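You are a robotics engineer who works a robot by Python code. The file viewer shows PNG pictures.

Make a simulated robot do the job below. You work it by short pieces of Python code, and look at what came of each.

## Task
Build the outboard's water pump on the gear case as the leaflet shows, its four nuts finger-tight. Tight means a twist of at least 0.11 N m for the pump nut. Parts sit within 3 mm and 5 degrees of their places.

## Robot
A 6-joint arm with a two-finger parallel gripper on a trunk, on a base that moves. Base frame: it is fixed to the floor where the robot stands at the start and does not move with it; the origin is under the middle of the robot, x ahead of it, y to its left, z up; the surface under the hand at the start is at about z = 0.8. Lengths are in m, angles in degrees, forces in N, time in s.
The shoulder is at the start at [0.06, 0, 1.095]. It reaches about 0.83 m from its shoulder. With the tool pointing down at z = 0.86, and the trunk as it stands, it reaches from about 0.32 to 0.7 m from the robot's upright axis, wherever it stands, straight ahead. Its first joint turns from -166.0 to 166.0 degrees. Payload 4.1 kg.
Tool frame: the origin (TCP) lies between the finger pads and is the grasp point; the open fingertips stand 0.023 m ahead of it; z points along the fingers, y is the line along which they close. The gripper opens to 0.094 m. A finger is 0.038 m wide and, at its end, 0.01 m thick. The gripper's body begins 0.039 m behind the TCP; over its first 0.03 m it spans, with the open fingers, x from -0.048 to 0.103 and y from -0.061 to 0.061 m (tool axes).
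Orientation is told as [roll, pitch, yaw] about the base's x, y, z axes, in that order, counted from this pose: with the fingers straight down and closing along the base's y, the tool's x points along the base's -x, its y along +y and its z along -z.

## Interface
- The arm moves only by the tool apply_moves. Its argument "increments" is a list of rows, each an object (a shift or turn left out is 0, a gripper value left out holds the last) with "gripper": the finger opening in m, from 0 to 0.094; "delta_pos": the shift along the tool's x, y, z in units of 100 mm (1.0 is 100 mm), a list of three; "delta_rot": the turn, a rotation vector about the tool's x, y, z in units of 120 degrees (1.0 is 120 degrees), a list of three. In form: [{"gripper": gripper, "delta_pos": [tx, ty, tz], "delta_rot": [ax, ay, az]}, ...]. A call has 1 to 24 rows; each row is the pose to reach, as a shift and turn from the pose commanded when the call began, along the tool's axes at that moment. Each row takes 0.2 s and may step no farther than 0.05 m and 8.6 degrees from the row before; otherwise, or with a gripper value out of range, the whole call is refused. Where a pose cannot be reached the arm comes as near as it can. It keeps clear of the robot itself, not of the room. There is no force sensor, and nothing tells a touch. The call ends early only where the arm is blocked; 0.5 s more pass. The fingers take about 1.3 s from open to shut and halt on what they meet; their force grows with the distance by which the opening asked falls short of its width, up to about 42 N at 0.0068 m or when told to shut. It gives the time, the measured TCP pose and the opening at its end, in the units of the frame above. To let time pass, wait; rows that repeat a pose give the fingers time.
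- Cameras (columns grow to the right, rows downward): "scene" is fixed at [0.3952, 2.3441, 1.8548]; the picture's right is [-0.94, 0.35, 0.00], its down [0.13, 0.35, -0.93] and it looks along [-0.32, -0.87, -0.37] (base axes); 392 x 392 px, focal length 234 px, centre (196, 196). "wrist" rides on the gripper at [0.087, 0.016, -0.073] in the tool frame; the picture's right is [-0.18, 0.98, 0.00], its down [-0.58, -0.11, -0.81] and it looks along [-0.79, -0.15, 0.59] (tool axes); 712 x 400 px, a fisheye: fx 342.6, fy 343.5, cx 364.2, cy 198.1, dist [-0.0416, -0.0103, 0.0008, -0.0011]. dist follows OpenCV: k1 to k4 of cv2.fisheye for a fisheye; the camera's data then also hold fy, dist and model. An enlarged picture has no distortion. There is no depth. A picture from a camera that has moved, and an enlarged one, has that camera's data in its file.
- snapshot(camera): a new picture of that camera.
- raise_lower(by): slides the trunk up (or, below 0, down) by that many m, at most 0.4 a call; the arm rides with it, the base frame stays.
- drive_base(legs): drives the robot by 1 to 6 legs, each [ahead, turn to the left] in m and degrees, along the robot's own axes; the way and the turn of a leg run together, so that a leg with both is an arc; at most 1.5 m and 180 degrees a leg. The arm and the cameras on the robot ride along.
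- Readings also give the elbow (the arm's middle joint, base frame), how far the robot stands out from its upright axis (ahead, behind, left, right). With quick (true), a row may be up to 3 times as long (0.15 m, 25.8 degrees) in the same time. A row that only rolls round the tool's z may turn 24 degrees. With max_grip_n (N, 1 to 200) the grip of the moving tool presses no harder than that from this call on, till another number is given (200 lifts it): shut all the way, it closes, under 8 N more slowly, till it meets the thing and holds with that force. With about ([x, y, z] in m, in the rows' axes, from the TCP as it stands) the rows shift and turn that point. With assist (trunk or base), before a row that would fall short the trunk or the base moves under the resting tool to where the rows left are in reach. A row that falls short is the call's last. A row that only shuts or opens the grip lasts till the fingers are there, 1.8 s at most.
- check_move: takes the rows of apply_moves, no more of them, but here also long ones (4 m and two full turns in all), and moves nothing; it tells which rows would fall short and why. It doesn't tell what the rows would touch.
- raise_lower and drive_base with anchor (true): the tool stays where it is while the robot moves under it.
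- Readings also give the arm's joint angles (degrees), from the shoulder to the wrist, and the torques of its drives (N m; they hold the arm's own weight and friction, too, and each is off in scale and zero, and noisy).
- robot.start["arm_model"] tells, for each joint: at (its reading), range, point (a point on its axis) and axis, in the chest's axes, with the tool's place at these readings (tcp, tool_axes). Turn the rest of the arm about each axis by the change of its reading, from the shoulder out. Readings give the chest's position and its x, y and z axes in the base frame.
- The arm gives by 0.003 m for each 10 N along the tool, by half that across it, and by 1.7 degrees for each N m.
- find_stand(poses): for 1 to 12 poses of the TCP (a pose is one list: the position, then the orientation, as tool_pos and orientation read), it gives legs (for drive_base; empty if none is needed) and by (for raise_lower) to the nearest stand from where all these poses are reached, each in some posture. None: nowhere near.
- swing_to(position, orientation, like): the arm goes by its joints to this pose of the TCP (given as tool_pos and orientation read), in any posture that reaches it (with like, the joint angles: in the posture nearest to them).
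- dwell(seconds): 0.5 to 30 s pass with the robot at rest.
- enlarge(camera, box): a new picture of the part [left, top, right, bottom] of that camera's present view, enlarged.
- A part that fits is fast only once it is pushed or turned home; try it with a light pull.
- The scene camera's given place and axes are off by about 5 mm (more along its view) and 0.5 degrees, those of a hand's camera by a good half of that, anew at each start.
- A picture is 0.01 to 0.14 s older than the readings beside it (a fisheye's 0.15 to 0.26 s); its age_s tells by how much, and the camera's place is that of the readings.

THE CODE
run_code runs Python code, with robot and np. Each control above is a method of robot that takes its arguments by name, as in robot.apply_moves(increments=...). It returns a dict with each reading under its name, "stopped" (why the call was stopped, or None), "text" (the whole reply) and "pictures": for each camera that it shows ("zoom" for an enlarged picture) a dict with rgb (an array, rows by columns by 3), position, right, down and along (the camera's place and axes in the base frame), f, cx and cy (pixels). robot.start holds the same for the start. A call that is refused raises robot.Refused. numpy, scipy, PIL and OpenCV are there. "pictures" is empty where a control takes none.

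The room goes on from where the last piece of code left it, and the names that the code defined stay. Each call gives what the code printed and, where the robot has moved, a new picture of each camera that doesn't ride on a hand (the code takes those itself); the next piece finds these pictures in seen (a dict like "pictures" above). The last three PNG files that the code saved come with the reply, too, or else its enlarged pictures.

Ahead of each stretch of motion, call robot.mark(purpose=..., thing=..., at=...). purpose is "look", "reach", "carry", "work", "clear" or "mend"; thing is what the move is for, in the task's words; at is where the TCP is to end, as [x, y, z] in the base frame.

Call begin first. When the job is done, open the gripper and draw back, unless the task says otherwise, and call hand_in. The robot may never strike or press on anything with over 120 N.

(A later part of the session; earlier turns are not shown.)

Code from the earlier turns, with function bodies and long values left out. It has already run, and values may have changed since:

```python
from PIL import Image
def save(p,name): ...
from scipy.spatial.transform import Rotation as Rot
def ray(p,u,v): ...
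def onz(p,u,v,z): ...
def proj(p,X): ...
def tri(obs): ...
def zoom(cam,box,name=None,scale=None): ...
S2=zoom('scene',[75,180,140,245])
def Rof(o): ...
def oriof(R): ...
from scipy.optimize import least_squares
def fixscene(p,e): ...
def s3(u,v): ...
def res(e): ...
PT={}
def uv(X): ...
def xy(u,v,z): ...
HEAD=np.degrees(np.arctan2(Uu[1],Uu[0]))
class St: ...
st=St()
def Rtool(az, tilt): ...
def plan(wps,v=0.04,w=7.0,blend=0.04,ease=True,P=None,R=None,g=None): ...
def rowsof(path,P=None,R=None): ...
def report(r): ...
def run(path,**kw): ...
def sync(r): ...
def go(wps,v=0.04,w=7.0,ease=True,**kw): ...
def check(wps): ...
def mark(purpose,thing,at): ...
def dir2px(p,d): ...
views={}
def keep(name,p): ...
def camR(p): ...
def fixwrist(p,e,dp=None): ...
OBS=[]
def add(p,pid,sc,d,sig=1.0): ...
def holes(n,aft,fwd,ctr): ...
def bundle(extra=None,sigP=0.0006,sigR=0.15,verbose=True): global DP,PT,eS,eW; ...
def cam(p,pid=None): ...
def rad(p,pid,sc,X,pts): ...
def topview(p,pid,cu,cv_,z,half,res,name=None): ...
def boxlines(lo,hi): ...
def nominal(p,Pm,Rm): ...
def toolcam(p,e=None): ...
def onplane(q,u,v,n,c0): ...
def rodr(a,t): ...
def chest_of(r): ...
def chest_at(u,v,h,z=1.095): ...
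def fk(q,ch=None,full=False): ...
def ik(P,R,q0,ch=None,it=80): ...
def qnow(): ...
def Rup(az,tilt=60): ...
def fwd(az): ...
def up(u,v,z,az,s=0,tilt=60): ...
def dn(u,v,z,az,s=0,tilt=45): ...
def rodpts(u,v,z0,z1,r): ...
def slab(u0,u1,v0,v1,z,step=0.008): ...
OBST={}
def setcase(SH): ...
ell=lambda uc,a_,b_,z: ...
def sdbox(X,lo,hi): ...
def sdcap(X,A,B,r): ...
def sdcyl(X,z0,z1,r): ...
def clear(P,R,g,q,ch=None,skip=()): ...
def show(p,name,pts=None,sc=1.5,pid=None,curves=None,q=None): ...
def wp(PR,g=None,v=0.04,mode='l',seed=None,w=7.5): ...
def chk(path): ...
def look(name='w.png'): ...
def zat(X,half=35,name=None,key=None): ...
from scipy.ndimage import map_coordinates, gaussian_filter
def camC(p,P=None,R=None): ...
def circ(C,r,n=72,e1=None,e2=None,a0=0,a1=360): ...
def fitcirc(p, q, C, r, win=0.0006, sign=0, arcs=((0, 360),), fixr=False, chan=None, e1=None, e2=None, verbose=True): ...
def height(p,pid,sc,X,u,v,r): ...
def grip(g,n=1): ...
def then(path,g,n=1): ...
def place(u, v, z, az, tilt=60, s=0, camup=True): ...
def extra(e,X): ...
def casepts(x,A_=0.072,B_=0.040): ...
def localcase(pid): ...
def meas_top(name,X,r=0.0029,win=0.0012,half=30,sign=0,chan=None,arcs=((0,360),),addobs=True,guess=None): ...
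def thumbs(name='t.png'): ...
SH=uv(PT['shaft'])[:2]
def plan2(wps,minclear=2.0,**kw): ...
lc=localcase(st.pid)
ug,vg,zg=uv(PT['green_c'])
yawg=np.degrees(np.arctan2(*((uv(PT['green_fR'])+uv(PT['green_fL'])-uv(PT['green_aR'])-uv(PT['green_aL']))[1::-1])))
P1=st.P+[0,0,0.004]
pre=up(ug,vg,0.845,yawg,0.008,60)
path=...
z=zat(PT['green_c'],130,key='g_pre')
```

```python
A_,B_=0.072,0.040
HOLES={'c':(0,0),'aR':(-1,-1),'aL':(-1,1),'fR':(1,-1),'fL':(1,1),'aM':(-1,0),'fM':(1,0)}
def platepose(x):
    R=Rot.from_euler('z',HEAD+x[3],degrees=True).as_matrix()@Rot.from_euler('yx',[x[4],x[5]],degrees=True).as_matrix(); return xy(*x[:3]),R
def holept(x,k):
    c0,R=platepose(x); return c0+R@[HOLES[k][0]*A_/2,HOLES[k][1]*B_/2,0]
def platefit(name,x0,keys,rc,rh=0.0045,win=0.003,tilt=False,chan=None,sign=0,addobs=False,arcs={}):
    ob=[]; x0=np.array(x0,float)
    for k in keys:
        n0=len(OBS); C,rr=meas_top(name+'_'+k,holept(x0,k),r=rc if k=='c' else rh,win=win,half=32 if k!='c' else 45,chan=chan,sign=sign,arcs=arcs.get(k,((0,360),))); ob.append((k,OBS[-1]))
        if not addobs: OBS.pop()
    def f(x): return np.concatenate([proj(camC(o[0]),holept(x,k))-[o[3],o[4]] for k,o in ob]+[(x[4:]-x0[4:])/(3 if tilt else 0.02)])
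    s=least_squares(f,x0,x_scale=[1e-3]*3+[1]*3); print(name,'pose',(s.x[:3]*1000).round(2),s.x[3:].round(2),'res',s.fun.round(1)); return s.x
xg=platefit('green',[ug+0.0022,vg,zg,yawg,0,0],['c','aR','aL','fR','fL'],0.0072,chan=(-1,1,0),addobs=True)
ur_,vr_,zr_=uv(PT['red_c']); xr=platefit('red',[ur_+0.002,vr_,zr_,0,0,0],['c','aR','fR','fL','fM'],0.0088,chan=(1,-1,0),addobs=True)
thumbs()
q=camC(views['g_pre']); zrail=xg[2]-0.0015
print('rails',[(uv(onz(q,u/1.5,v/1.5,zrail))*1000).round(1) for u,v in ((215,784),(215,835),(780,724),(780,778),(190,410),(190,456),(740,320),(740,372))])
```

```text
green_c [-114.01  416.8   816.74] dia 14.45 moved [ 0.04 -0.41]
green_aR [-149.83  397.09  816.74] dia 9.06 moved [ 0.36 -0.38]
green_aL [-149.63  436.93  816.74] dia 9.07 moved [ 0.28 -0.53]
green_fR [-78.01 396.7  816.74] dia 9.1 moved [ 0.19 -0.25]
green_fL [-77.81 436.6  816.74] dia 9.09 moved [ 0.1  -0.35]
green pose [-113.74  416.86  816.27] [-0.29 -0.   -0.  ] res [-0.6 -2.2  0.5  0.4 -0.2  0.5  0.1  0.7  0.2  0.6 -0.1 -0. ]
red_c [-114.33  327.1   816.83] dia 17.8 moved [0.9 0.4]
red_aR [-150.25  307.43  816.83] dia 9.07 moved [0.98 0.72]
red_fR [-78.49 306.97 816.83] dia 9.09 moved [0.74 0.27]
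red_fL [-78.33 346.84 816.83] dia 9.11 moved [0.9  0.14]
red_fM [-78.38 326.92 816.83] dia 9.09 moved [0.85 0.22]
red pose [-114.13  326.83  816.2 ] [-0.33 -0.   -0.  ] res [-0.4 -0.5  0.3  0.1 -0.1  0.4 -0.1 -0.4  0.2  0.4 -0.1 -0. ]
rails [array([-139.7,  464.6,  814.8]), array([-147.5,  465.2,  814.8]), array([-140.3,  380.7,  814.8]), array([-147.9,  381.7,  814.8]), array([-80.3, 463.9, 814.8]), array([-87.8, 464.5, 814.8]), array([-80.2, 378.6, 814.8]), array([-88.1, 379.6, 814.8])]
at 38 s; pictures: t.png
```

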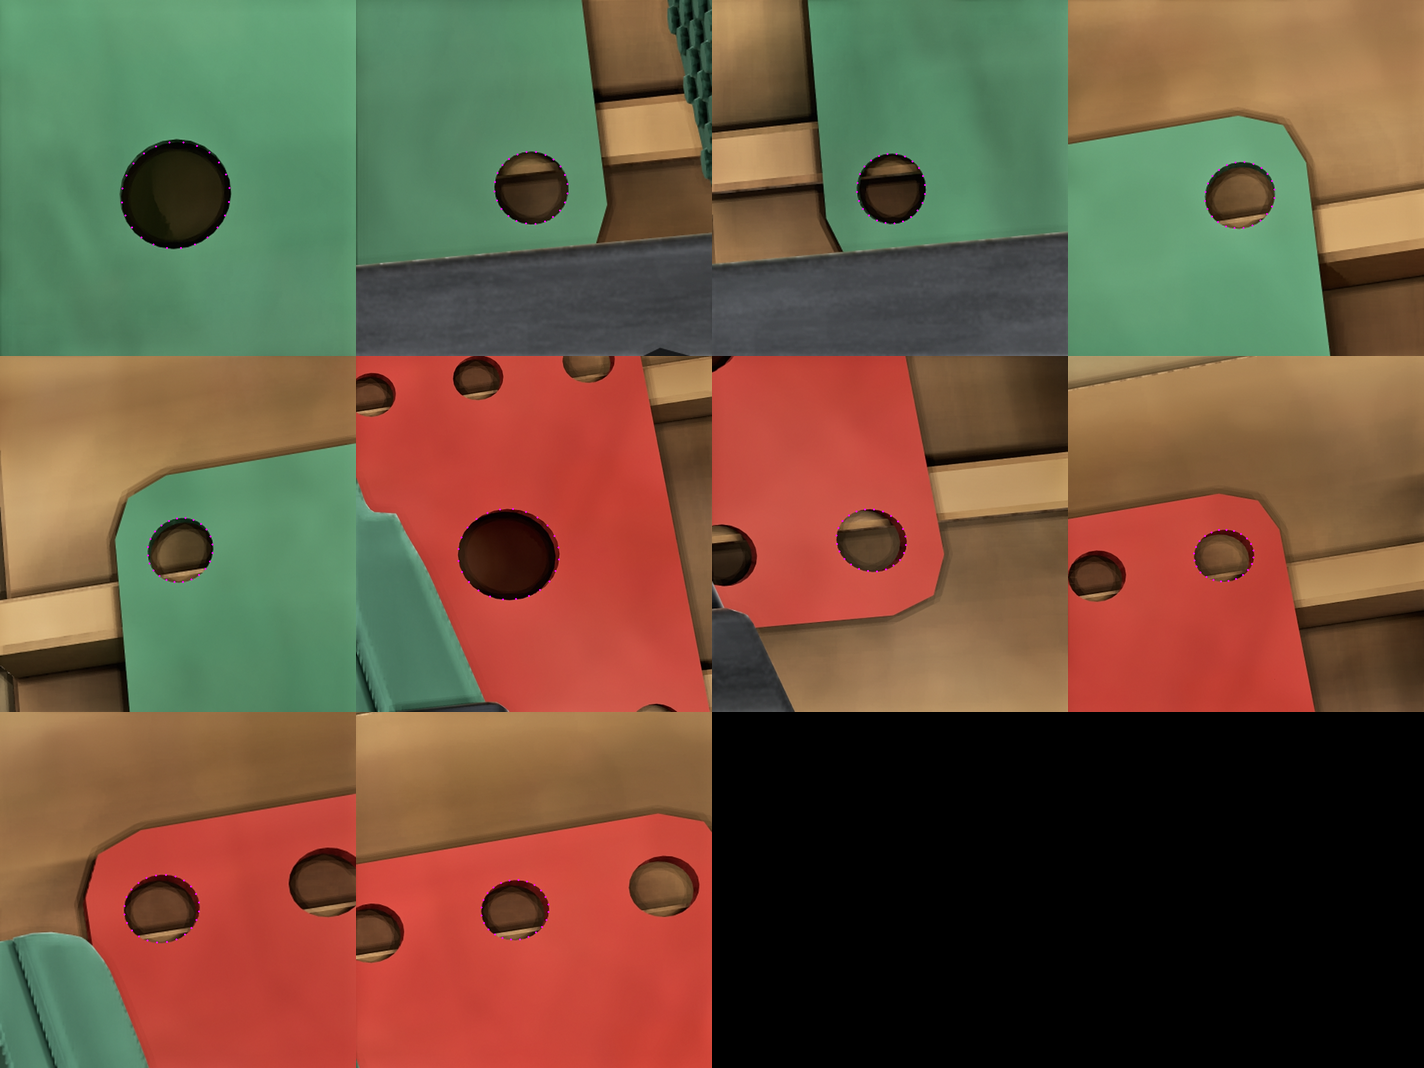

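```python
OBST['rails']=slab(-0.1478,-0.140,0.11,0.465,0.8145,0.0035)+slab(-0.088,-0.0802,0.11,0.465,0.8145,0.0035)
gp=up(xg[0],xg[1],0.8067,xg[3],0.007,60)
path=plan2([wp(gp,0.068,v=0.018)],skip=('green',))
mark('reach','green gasket',gp[0]); r=run(then(path,0.053)); look()
xg2=platefit('green',xg,['c','aR','aL','fR','fL'],0.0072,chan=(-1,1,0),tilt=True); thumbs()
```

```text
4 rows; end q [-61.  81.  47. -72.  63. -59.] range [-61.  76.  47. -72.  63. -60.] [-61.  81.  52. -71.  63. -59.]
  clear [('tip', 'rails', 2.8, 3), ('finger', 'rails', 3.2, 3), ('tip', 'bench', 6.7, 3), ('bump', 'bench', 12.6, 3), ('block', 'red', 13.5, 3)]
t 39.9 uv [-0.132   0.4171  0.8352] err mm [-0.9  0.1  0.5] deg [0.03 0.09 0.05] w 0.0575 stop None
  q [-60.9, 81.2, 0.0, 47.5, -71.8, 63.0, -58.9] tq [-0.35, -23.75, 0.4, -6.6, -0.71, 0.6, -0.01] chest [0.0503, -0.0975, 1.096]
pid 14 cam-based tool minus cmd mm [-0.6  0.9  1.7] deg [-0.05  0.13 -0.14]
green_c [-114.75  417.03  816.27] dia 14.6 moved [-1.01  0.17]
green_aR [-150.96  397.14  816.27] dia 9.12 moved [-1.11  0.1 ]
green_aL [-150.82  437.48  816.27] dia 9.23 moved [-1.17  0.44]
green_fR [-78.25 396.73 816.27] dia 9.23 moved [-0.4   0.05]
green_fL [-78.04 437.15 816.27] dia 9.23 moved [-0.4   0.48]
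green pose [-114.92  417.    817.38] [-0.31 -0.45  0.08] res [-1.6 -2.2 -0.   1.5  1.5 -0.2  0.1  0.7 -0.   0.  -0.1  0. ]
at 40 s; pictures: scene, w.png, t.png
```

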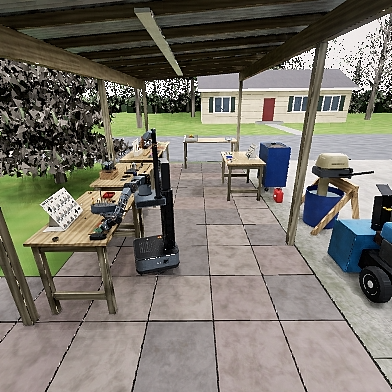

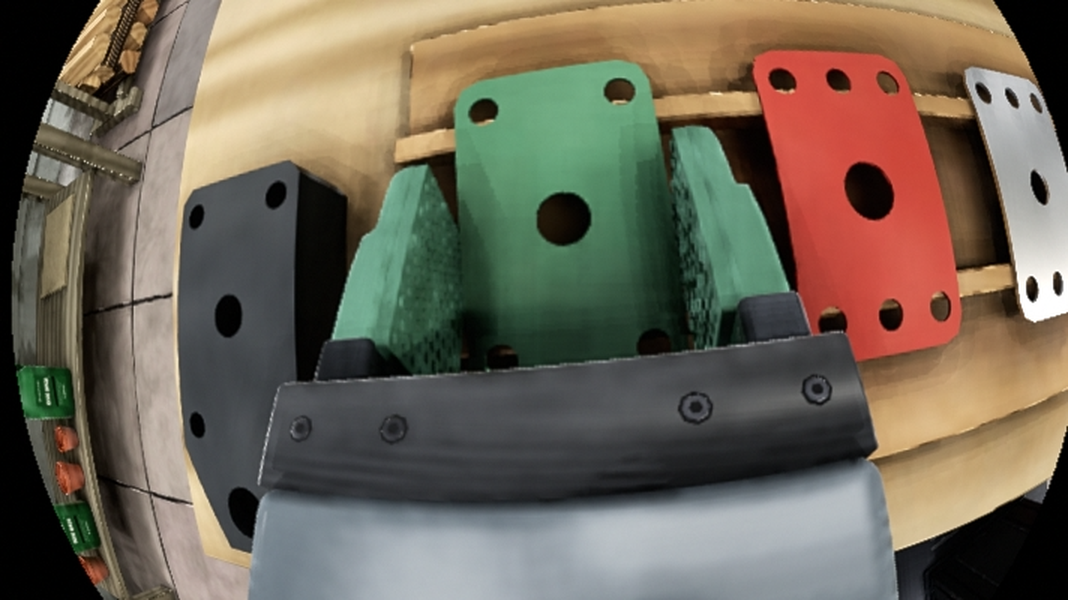

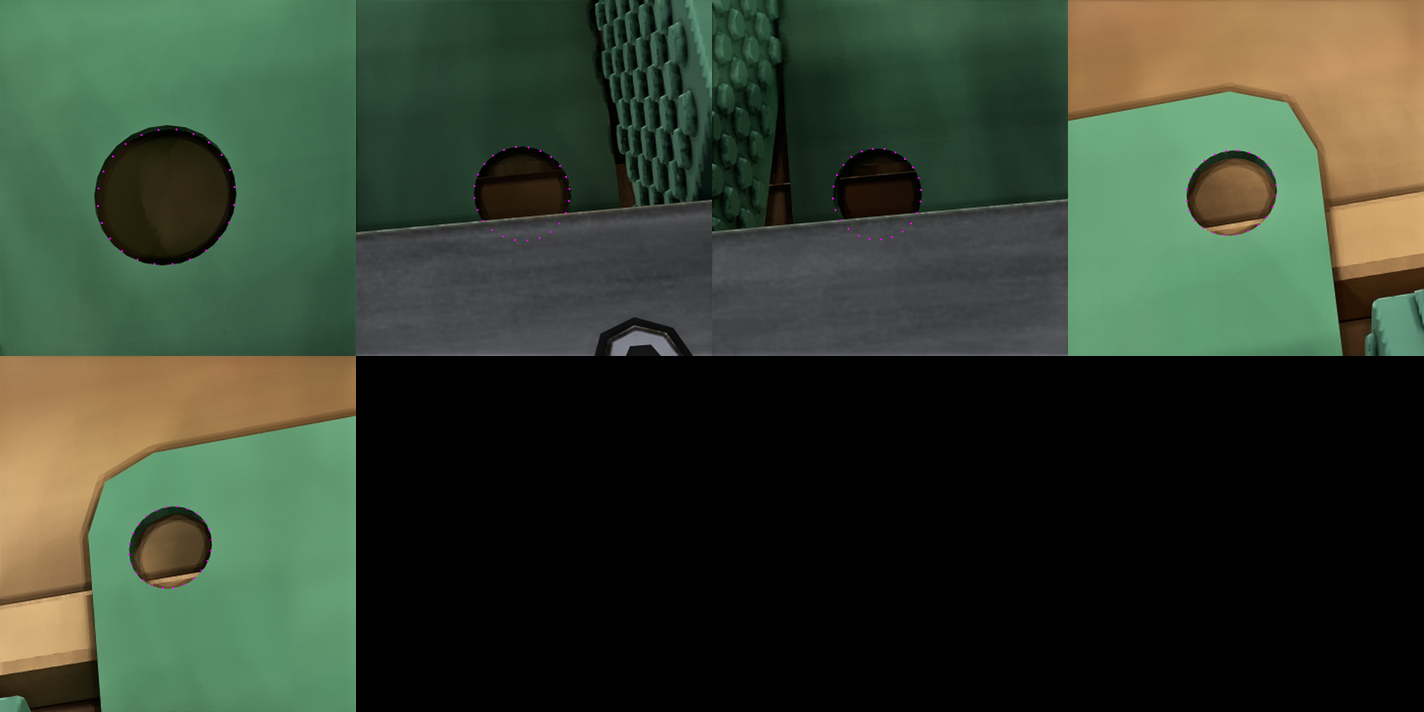

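```python
def sethold(x):
    c0,R=platepose(x); st.hold=st.R.T@(c0-st.P); st.holdR=st.R.T@R
def placeP(u,v,z,yaw):
    R=platepose([u,v,z,yaw,0,0])[1]@st.holdR.T; return xy(u,v,z)-R@st.hold,R
def heldx():
    c0=st.P+st.R@st.hold; M=Rot.from_euler('z',-HEAD,degrees=True).as_matrix()@st.R@st.holdR; e=Rot.from_matrix(M).as_euler('yxz',degrees=True); return np.r_[uv(c0),e[2],e[0],e[1]]
st.box=None; _clear=clear
def clear(P,R,g,q,ch=None,skip=()):
    out=_clear(P,R,g,q,ch,skip)
    if st.box is not None:
        ks=[k for k in OBST if k not in skip and k not in st.boxskip]; A=np.vstack([np.array(OBST[k]) for k in ks]); lab=np.concatenate([[k]*len(OBST[k]) for k in ks])
        d=sdbox((((A[:,:3]-P)@R)-st.hold)@st.holdR,*st.box)-A[:,3]; out=sorted(out+[(round(float(d.min())*1000,1),'part',str(lab[d.argmin()]))])
    return out
xg2[4:]=0; sethold(xg2); st.box=((-.047,-.029,-.002),(.047,.029,0)); st.boxskip=(); del OBST['green']
ns=bundle(extra,verbose=False); SH=uv(PT['shaft'])[:2]; zS=PT['shaft'][2]; print(SH,zS,st.pat); setcase(SH); OBST['rod']+=rodpts(SH[0]+0.092,SH[1],0.872,0.88,0.011)+rodpts(SH[0]+0.092,SH[1],0.885,0.905,0.009)
YAW=-0.4; us,vs=SH+[0.001,-0.001]
tg=placeP(us,vs,zS+0.002+0.005,YAW)
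path=plan2([wp(placeP(xg2[0],xg2[1],0.87,xg2[3]),v=0.03),wp(placeP(-0.03,0.12,1.085,YAW),mode='j',v=0.045),wp(placeP(us,vs+0.004,1.092,YAW),v=0.035),wp(tg,v=0.015)]); chk(path)
```

```text
rms 0.68 eW deg [0.02 0.08 0.1 ] mm [-3.6  -0.05 -1.76] sd [0.09 0.08 0.08] [0.26 0.32 0.35]
[ 0.0013 -0.0038] 1.063165367954914 (np.float64(0.07191209141653924), np.float64(0.03990960761390084), np.float64(-0.41062796008912167), np.float64(0.09175682308307918))
18 rows; end q [ -17.    2.  137. -113.   32.  -45.] range [ -61.    0.   49. -113.   31.  -60.] [-17.  80. 137. -72.  63. -45.]
  clear [('part', 'shaft', 2.7, 17), ('part', 'rails', 9.1, 0), ('tip', 'rails', 9.9, 0), ('finger', 'rails', 11.4, 0), ('tip', 'bench', 14.9, 0)]
every row is in reach
at 40 s; pictures: scene
```

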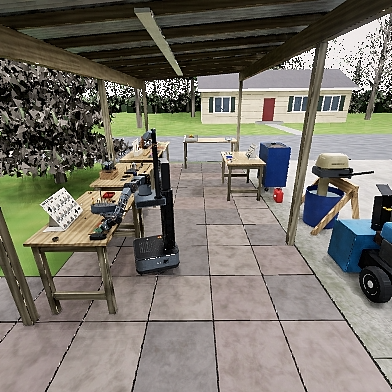

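```python
mark('carry','green gasket',tg[0]); r=run(path); look()
xh=platefit('green',heldx(),['c','fR','fL','aR','aL'],0.00725,chan=(-1,1,0),win=0.0006); print('expected',heldx()*[1e3,1e3,1e3,1,1,1])
z=zat(st.P+st.R@st.hold,45,key='g_top'); q=camC(z); show(z,'z1.png',q=q,curves=[circ(xy(us,vs,zS),0.0047,36)]); thumbs()
```

```text
t 44.0 uv [-0.0155 -0.0033  1.0887] err mm [-1.6  1.5  1.3] deg [-0.01  0.11  0.15] w 0.0572 stop None
  q [-16.9, 1.6, 0.0, 137.1, -113.2, 31.8, -44.6] tq [-0.81, -9.77, 0.15, -5.78, -0.35, 0.85, -0.01] chest [0.0504, -0.0977, 1.096]
pid 15 cam-based tool minus cmd mm [-1.5 -0.2  1.1] deg [-0.15  0.19  0.03]
green_c [   2.25   -4.82 1070.17] dia 14.57 moved [-0.09 -0.03]
green_fR [  38.41  -25.08 1070.17] dia 9.17 moved [ 0.21 -0.03]
green_fL [  38.72   15.02 1070.17] dia 9.17 moved [0.24 0.07]
green_aR [ -33.7   -24.46 1070.17] dia 9.09 moved [0.1  0.09]
green_aL [ -33.35   15.35 1070.17] dia 8.79 moved [ 0.17 -0.1 ]
green pose [   2.45   -4.8  1070.22] [-0.41 -0.01 -0.  ] res [-0.9 -3.9 -0.1  1.3  1.3  1.5  1.8 -0.3 -2.1  1.3 -0.6 -0. ]
expected [   2.3392   -4.7976 1070.1654   -0.4      -0.        0.    ]
at 44 s; pictures: scene, w.png, z1.png, t.png
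```

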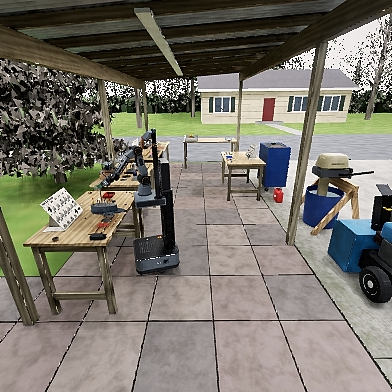

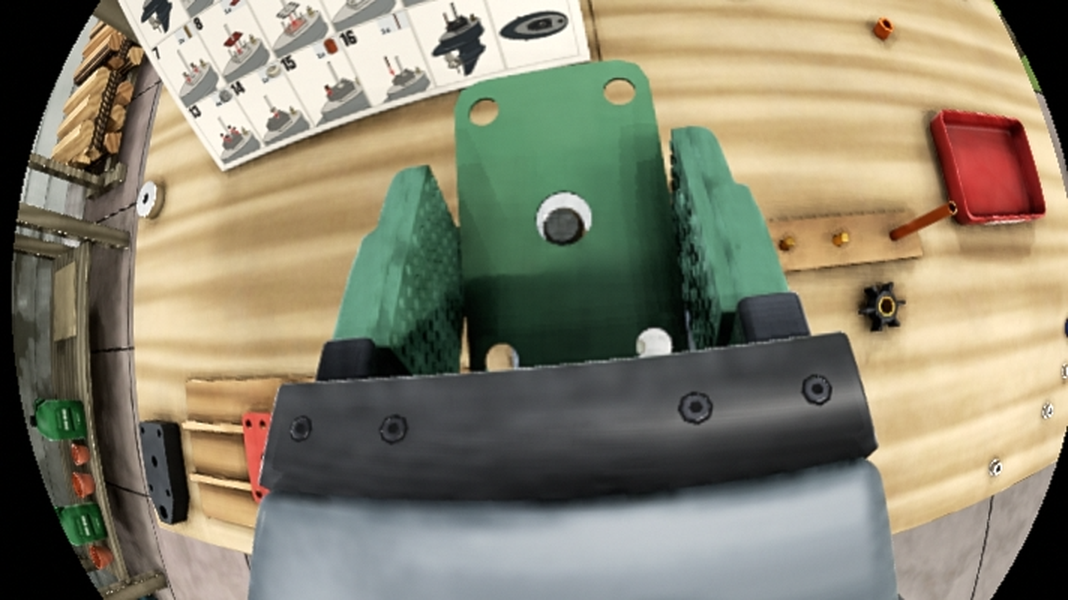

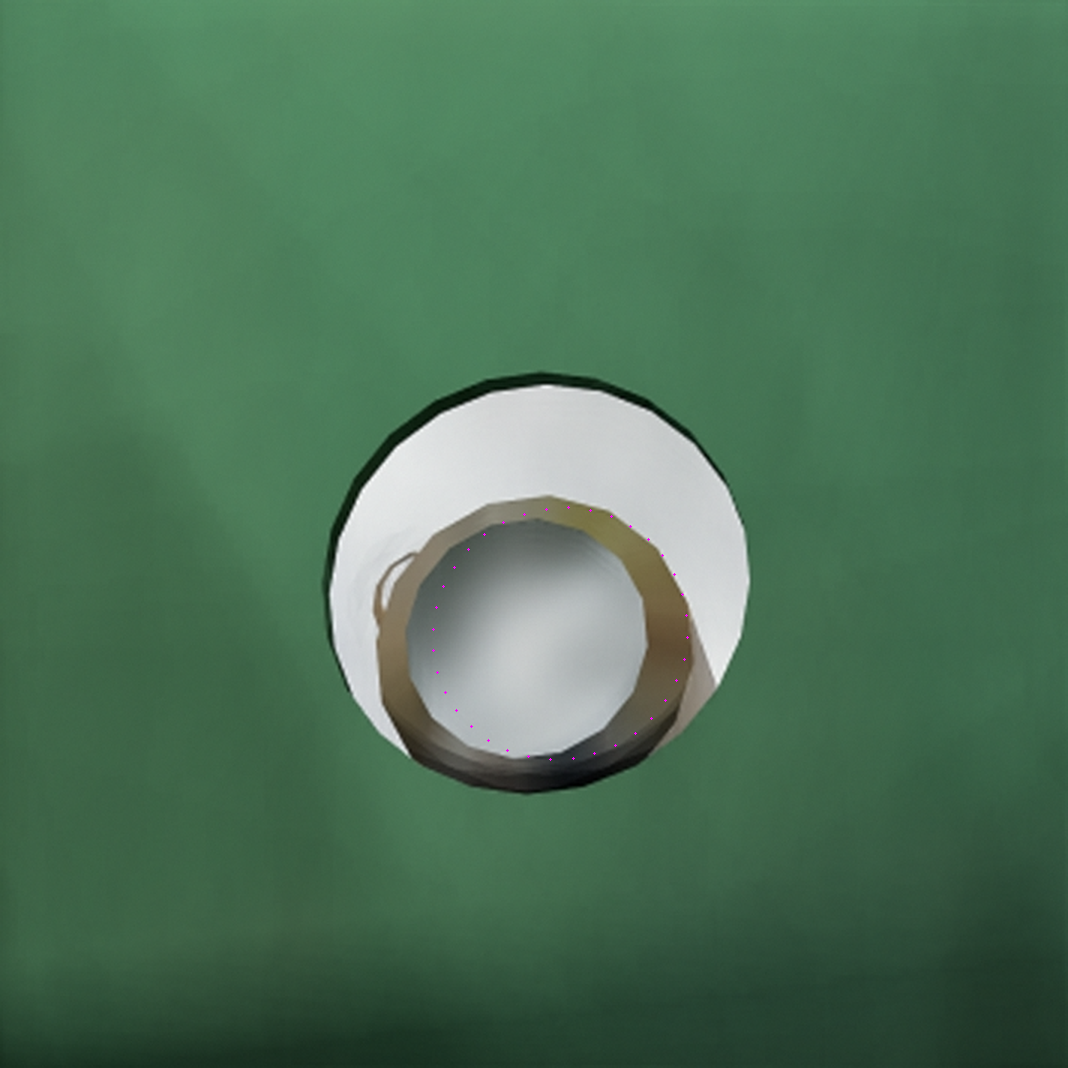

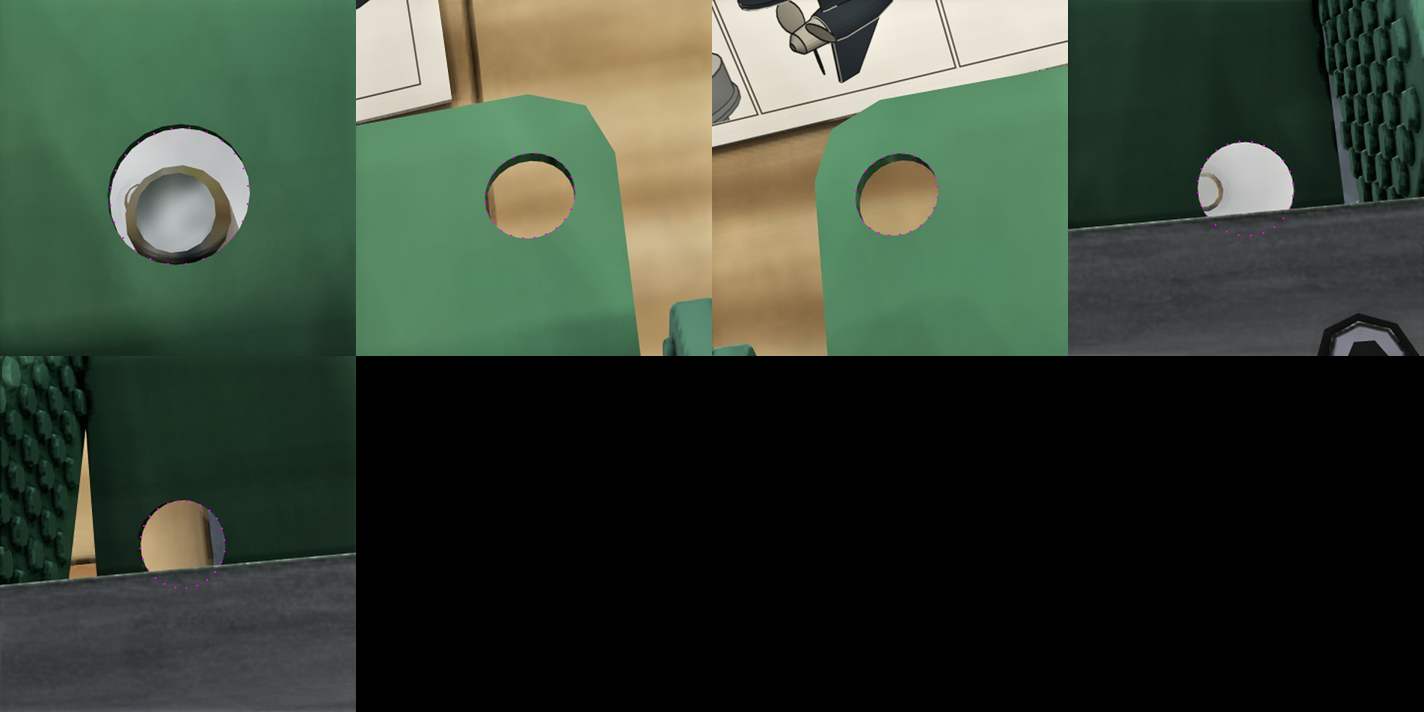

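```python
z=views['g_top']; q=camC(z); Cs,rs=fitcirc(z,q,onz(q,528/1.5,639/1.5,zS-0.001),0.0044,win=0.0003); add(z,z['pid'],1,{'shaft':proj(q,Cs)},0.7)
zz=keep('g_right',zoom('wrist',[490,100,670,240])); zz['pid']=st.pid; show(zz,'z1.png',['imp','tube','dow2'])
zz=keep('g_nuts',zoom('wrist',[640,190,712,330])); zz['pid']=st.pid; show(zz,'z2.png',['blue2'])
us,vs,_=uv(Cs)
tg=placeP(us,vs,0.9365+0.002+0.004,YAW)
path=plan2([wp(placeP(us,vs,zS+0.004,YAW),v=0.004),wp(placeP(us,vs,zS-0.004,YAW),v=0.008),wp(placeP(us,vs,0.955,YAW),v=0.022),wp(tg,v=0.012)],skip=('shaft',),minclear=1.5)
w_=[min(d for d,a_,b_ in _clear(p,r_,g_,st.qend) if b_=='shaft' and a_ not in('fore','elbow')) for p,r_,g_ in path]; print('hand to shaft',w_)
mark('carry','green gasket',tg[0]); r=run(path); look()
```

```text
circle [   2.59   -3.44 1062.17] dia 8.93 n 109 mad mm 0.021
{'imp': (416, 694), 'tube': (699, 430), 'dow2': (134, 552)}
{'blue2': (968, 75)}
10 rows; end q [ -17.   25.  138. -138.   47.  -13.] range [ -17.    2.  137. -138.   32.  -44.] [ -17.   25.  139. -113.   47.  -13.]
  clear [('part', 'studs', 1.0, 9), ('finger', 'studs', 9.8, 9), ('tip', 'studs', 11.5, 9), ('block', 'studs', 19.9, 9), ('bump', 'studs', 28.8, 9)]
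Traceback (most recent call last):
  File "code40", line 7, in <module>
    path=plan2([wp(placeP(us,vs,zS+0.004,YAW),v=0.004),wp(placeP(us,vs,zS-0.004,YAW),v=0.008),wp(placeP(us,vs,0.955,YAW),v=0.022),wp(tg,v=0.012)],skip=('shaft',),minclear=1.5)
  File "code28", line 18, in plan2
    assert not bad,bad
           ^^^^^^^
AssertionError: [(('part', 'studs'), (1.0, 9))]
at 44 s; pictures: z1.png, z2.png
```

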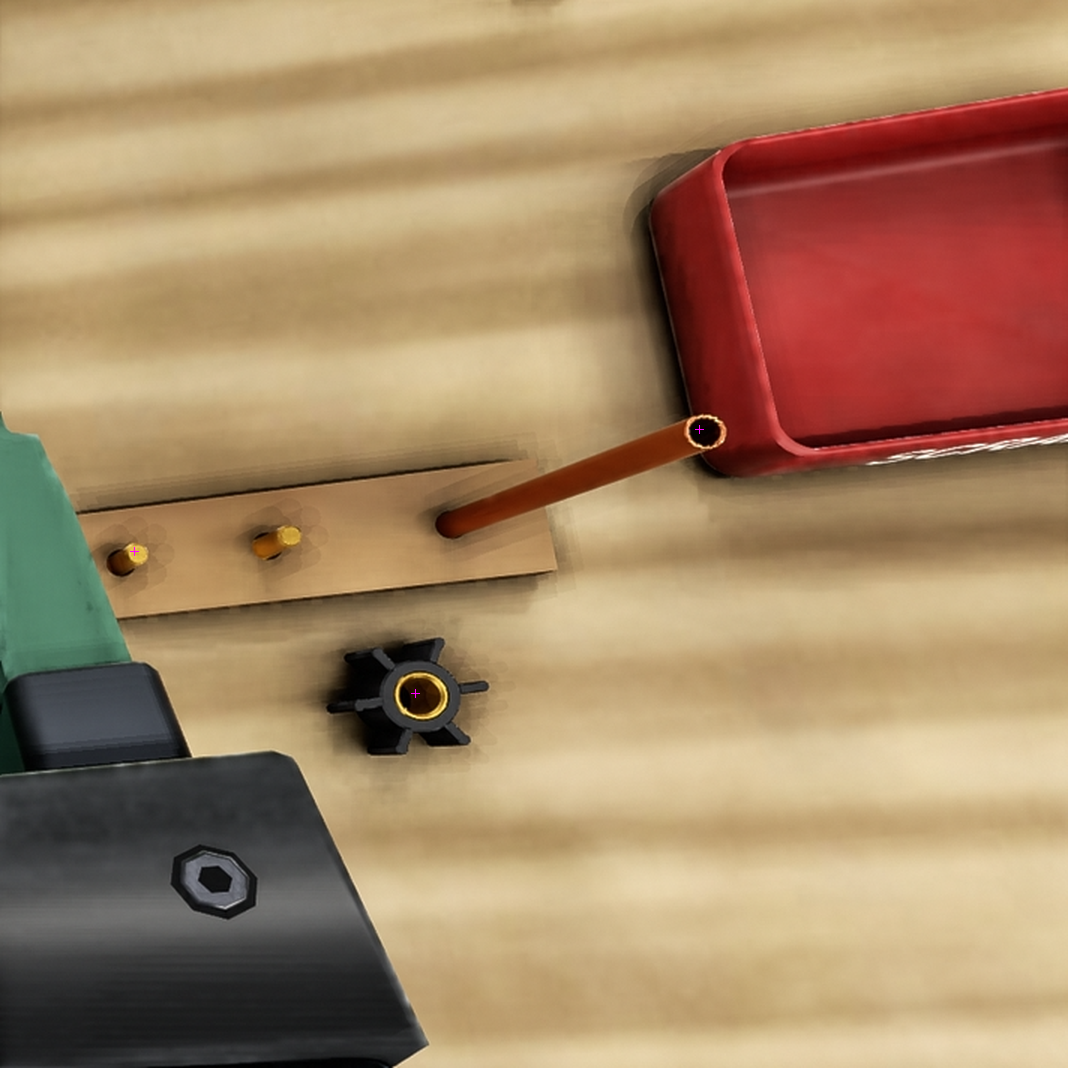

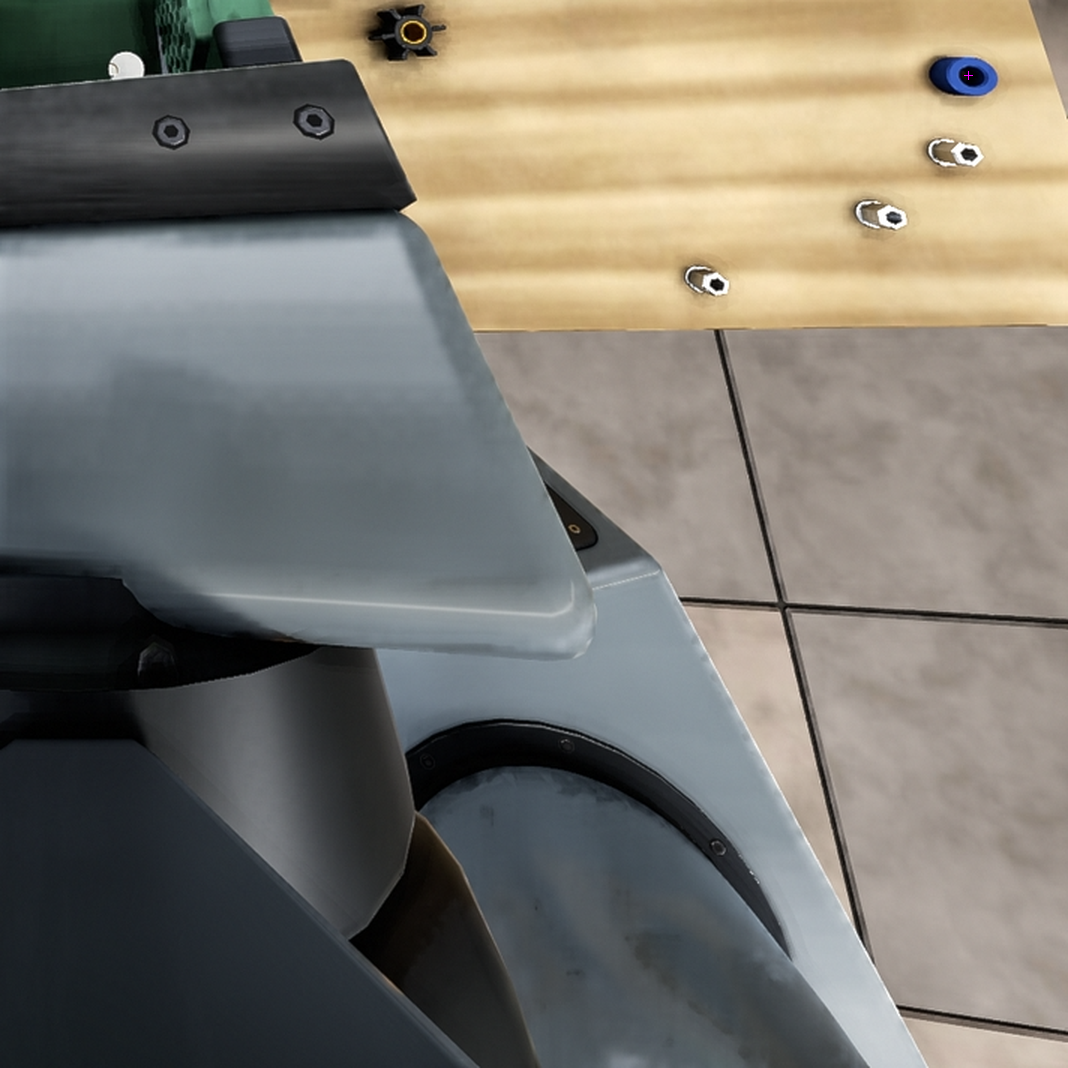

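```python
add(views['g_right'],15,1.5,{'imp':(421,696),'tube':(706,432),'dow2':(137,555),'dow1':(289,537)})
add(views['g_nuts'],15,1.5,{'blue2':(972,76),'nutB':(968,154),'nutC':(893,218),'nutD':(716,284)})
add(S2,'S',3,{'nutB':(993,217),'nutC':(1028,241),'nutD':(1044,294)},0.8)
st.boxskip=('shaft','studs')
path=plan2([wp(placeP(us,vs,zS+0.004,YAW),v=0.004),wp(placeP(us,vs,zS-0.004,YAW),v=0.008),wp(placeP(us,vs,0.955,YAW),v=0.022),wp(tg,v=0.012)],minclear=4)
mark('carry','green gasket',tg[0]); r=run(path); look()
lc=casepts([us,vs,0.9365,YAW],A_,B_)
zs=[zat(lc[k],22) for k in ('sFL','sFR','sNL','sNR')]
ims=[]
for k,z in zip(('sFL','sFR','sNL','sNR'),zs):
    show(z,'tmp.png',q=camC(z),curves=[circ(lc[k],0.00293,24)],sc=0.75); ims.append(np.array(Image.open('tmp.png')))
Image.fromarray(np.vstack([np.hstack(ims[:2]),np.hstack(ims[2:])])).save('z1.png')
import os; os.remove('tmp.png')
```

```text
10 rows; end q [ -17.   25.  138. -138.   47.  -13.] range [ -17.    2.  137. -138.   32.  -44.] [ -17.   25.  139. -113.   47.  -13.]
  clear [('finger', 'studs', 9.8, 9), ('tip', 'studs', 11.5, 9), ('camera', 'shaft', 18.3, 9), ('block', 'studs', 19.9, 9), ('tip', 'shaft', 20.0, 0)]
t 46.2 uv [-0.0152 -0.0024  0.961 ] err mm [-1.6  1.1  1.2] deg [-0.01  0.11  0.15] w 0.0572 stop None
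  q [-17.2, 25.2, 0.0, 138.4, -138.2, 47.0, -12.6] tq [-0.28, -13.02, 0.28, -3.83, -0.25, 1.14, 0.08] chest [0.0503, -0.0976, 1.096]
pid 16 cam-based tool minus cmd mm [-1.   1.1  1.3] deg [-0.09  0.08  0.05]
at 46 s; pictures: scene, w.png, z1.png
```

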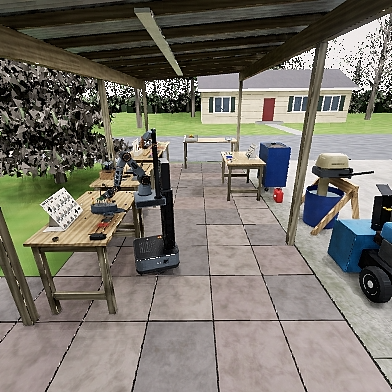

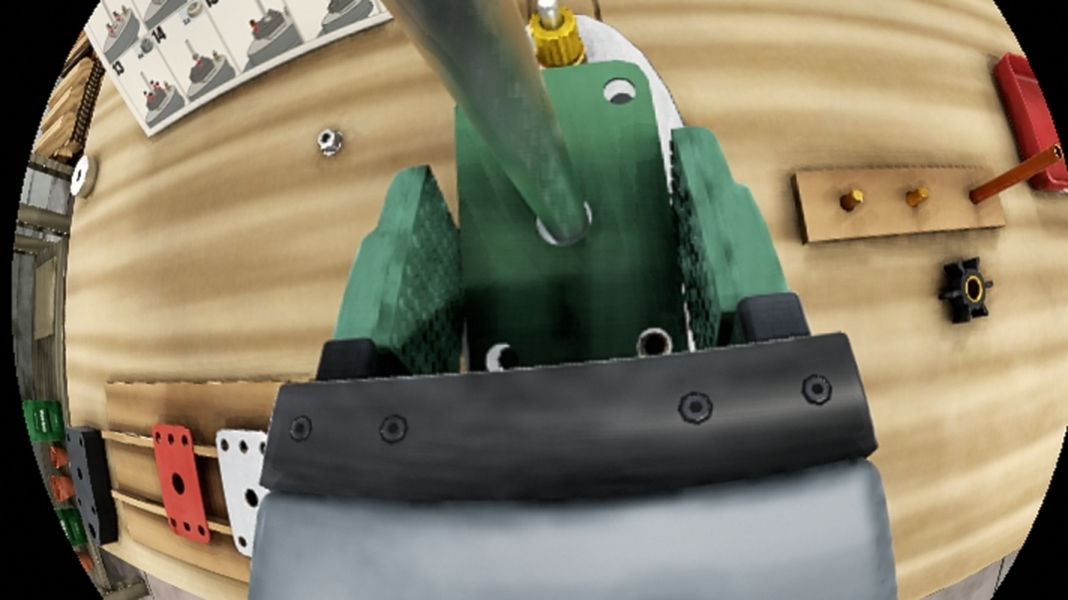

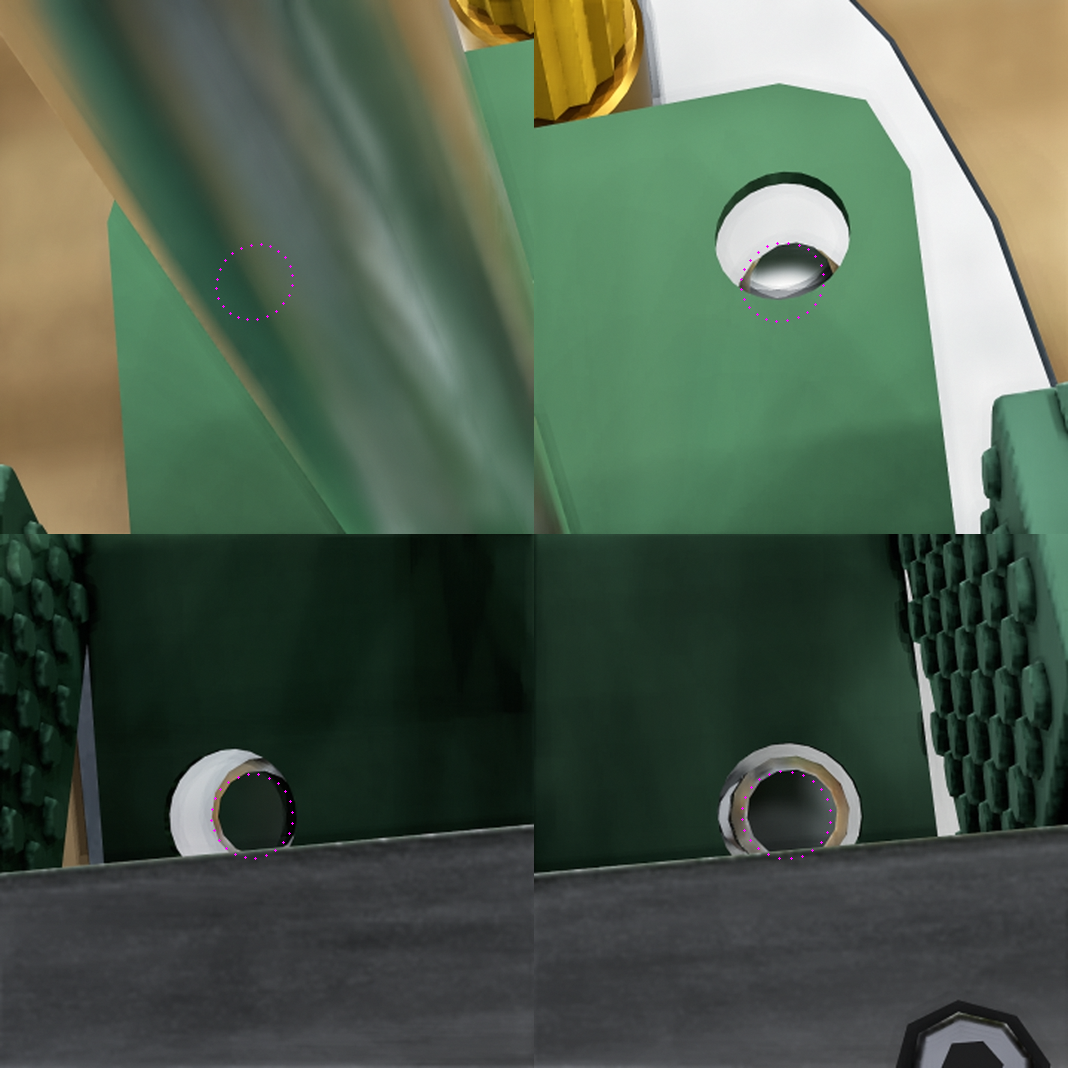

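```python
vs-=0.0004; YAW=-0.5
tg=placeP(us,vs,0.8715+0.0107+0.0033,YAW)
path=plan2([wp(placeP(us,vs,0.931,YAW),v=0.005),wp(tg,v=0.016)],minclear=1.5)
mark('carry','green gasket',tg[0]); r=run(path); look()
S=zoom('scene',[88,196,112,220],'z2.png',2)
```

```text
7 rows; end q [ -17.   37.  135. -143.   54.   -5.] range [ -17.   26.  135. -143.   47.  -12.] [ -17.   37.  138. -138.   54.   -5.]
  clear [('body', 'studs', 0.3, 6), ('finger', 'studs', 2.4, 3), ('block', 'studs', 2.4, 4), ('tip', 'case', 2.9, 6), ('bump', 'case', 8.8, 6)]
Traceback (most recent call last):
  File "code42", line 4, in <module>
    path=plan2([wp(placeP(us,vs,0.931,YAW),v=0.005),wp(tg,v=0.016)],minclear=1.5)
  File "code28", line 18, in plan2
    assert not bad,bad
           ^^^^^^^
AssertionError: [(('body', 'studs'), (0.3, 6))]
at 46 s; pictures: none, as the robot has not moved
```

```python
tg=placeP(us,vs,0.8885,YAW)
path=plan2([wp(placeP(us,vs,0.931,YAW),v=0.005),wp(tg,v=0.016)],minclear=1.5)
mark('carry','green gasket',tg[0]); r=run(path); look()
S=zoom('scene',[88,196,112,220],'z2.png',2)
```

```text
7 rows; end q [ -17.   37.  136. -143.   54.   -5.] range [ -17.   26.  136. -143.   47.  -12.] [ -17.   37.  138. -138.   54.   -5.]
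  clear [('body', 'studs', 1.8, 6), ('finger', 'studs', 2.4, 3), ('block', 'studs', 2.4, 4), ('tip', 'case', 5.8, 6), ('tip', 'studs', 9.7, 2)]
t 48.0 uv [-0.0155 -0.0031  0.9062] err mm [-1.8  0.7  0.4] deg [-0.01  0.11  0.15] w 0.0572 stop None
  q [-17.1, 36.5, 0.0, 135.9, -142.9, 53.7, -5.3] tq [0.22, -14.4, 0.03, -2.81, -0.17, 1.19, 0.01] chest [0.0503, -0.0976, 1.096]
pid 17 cam-based tool minus cmd mm [-0.9  0.6  0.7] deg [-0.1   0.03  0.1 ]
at 48 s; pictures: scene, w.png, z2.png
```

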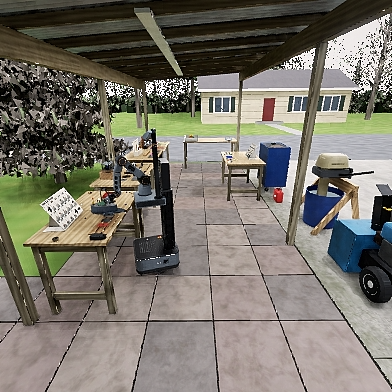

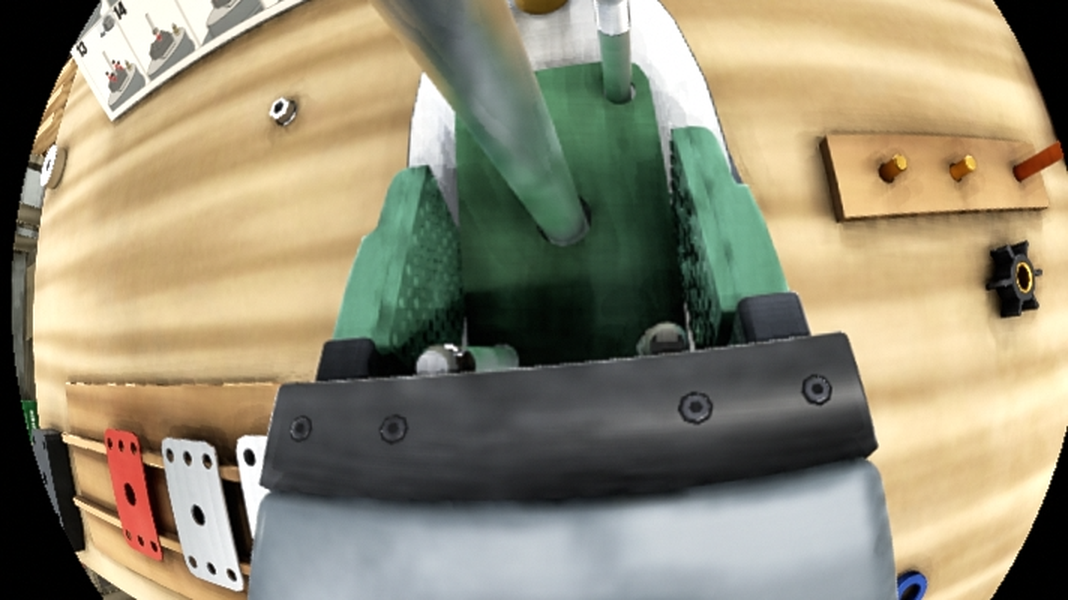

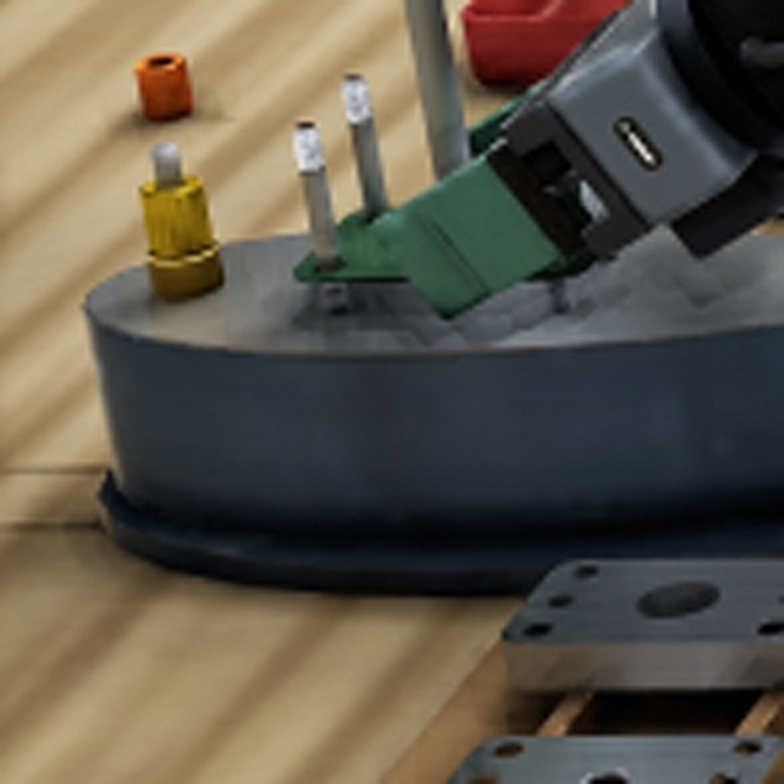

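```python
def setplat():
    t,R=st.chest; OBST['robot']=[(*(t+R@[x,y,-0.19]),0) for x in np.arange(-0.05,0.181,0.01) for y in np.arange(-0.17,0.171,0.01) if x>0.169 or abs(y)>0.159]+[(*(t+R@[0.06,0,z_]),0.06) for z_ in np.arange(-0.18,0,0.02)]
st.chest=chest_of(st.last); setplat()
st.box=None
ub,vb,zb=uv(PT['base_c']); ub+=0.002
pre=up(ub,vb,0.86,-0.4,0.008,60)
back=st.P-0.075*st.R[:,2]+[0,0,0.005]
path=plan2([wp((back,st.R),0.068,v=0.03),wp(up(ub,vb-0.02,0.905,-0.4,0.008,60),mode='j'),wp(pre,v=0.025)],start=(st.P,st.R,0.068,qnow()))
mark('clear','green gasket',st.P); run(grip(0.068)); look('z2.png')
mark('reach','pump base',pre[0]); r=run(path); look()
xb=platefit('base',[ub,vb,zb,-0.4,0,0],['c','aR','aL','fR','fL','aM','fM'],0.0124,sign=1,addobs=True); thumbs()
S=zoom('scene',[88,196,112,220],'z1.png',2)
```

```text
IK miss 0.0038 [ -26.   24.  147. -133.   54.   -7.]
10 rows; end q [ -50.   43.  126. -106.   56.  -13.] range [ -50.   26.  126. -142.   54.  -15.] [ -18.   43.  144. -106.   56.   -5.]
  clear [('tip', 'studs', 7.4, 2), ('block', 'studs', 9.9, 0), ('finger', 'studs', 9.9, 0), ('body', 'studs', 10.3, 0), ('tip', 'case', 10.5, 0)]
t 48.8 uv [-0.0155 -0.0033  0.906 ] err mm [-1.8  0.5  0.2] deg [-0.01  0.11  0.15] w 0.0685 stop None
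  q [-17.1, 36.5, 0.0, 135.9, -143.0, 53.8, -5.3] tq [-0.16, -14.6, 0.15, -2.66, -0.07, 1.07, -0.03] chest [0.0503, -0.0976, 1.096]
pid 18 cam-based tool minus cmd mm [-1.   0.4  0.5] deg [-0.1   0.04  0.09]
t 51.3 uv [-0.1279  0.1449  0.8886] err mm [-1.4 -0.1  0.6] deg [-0.19  0.07 -0.09] w 0.0685 stop None
  q [-50.3, 42.7, 0.0, 125.9, -105.7, 56.3, -12.9] tq [-0.53, -16.34, 0.2, -2.45, -0.23, 0.93, 0.02] chest [0.0503, -0.0976, 1.096]
pid 19 cam-based tool minus cmd mm [-0.1  0.7  0.5] deg [-0.19  0.02 -0.02]
base_c [-108.71  145.43  832.47] dia 24.73 moved [-0.62  0.57]
base_aR [-144.75  125.72  832.47] dia 9.09 moved [-0.52  0.6 ]
base_aL [-144.47  165.62  832.47] dia 9.11 moved [-0.52  0.51]
base_fR [-73.04 125.24 832.47] dia 9.08 moved [-0.81  0.62]
base_fL [-72.73 165.1  832.47] dia 9.09 moved [-0.77  0.49]
base_aM [-144.61  145.67  832.47] dia 9.1 moved [-0.51  0.55]
base_fM [-72.88 145.15 832.47] dia 9.08 moved [-0.79  0.54]
base pose [-108.6   145.47  831.85] [-0.41  0.    0.  ] res [ 0.2  0.4 -0.5  0.1  0.4 -0.1 -0.1 -0.4  0.1  0.1 -0.1  0.1 -0.1 -0.1
  0.1  0. ]
at 51 s; pictures: scene, w.png, t.png, z1.png
```

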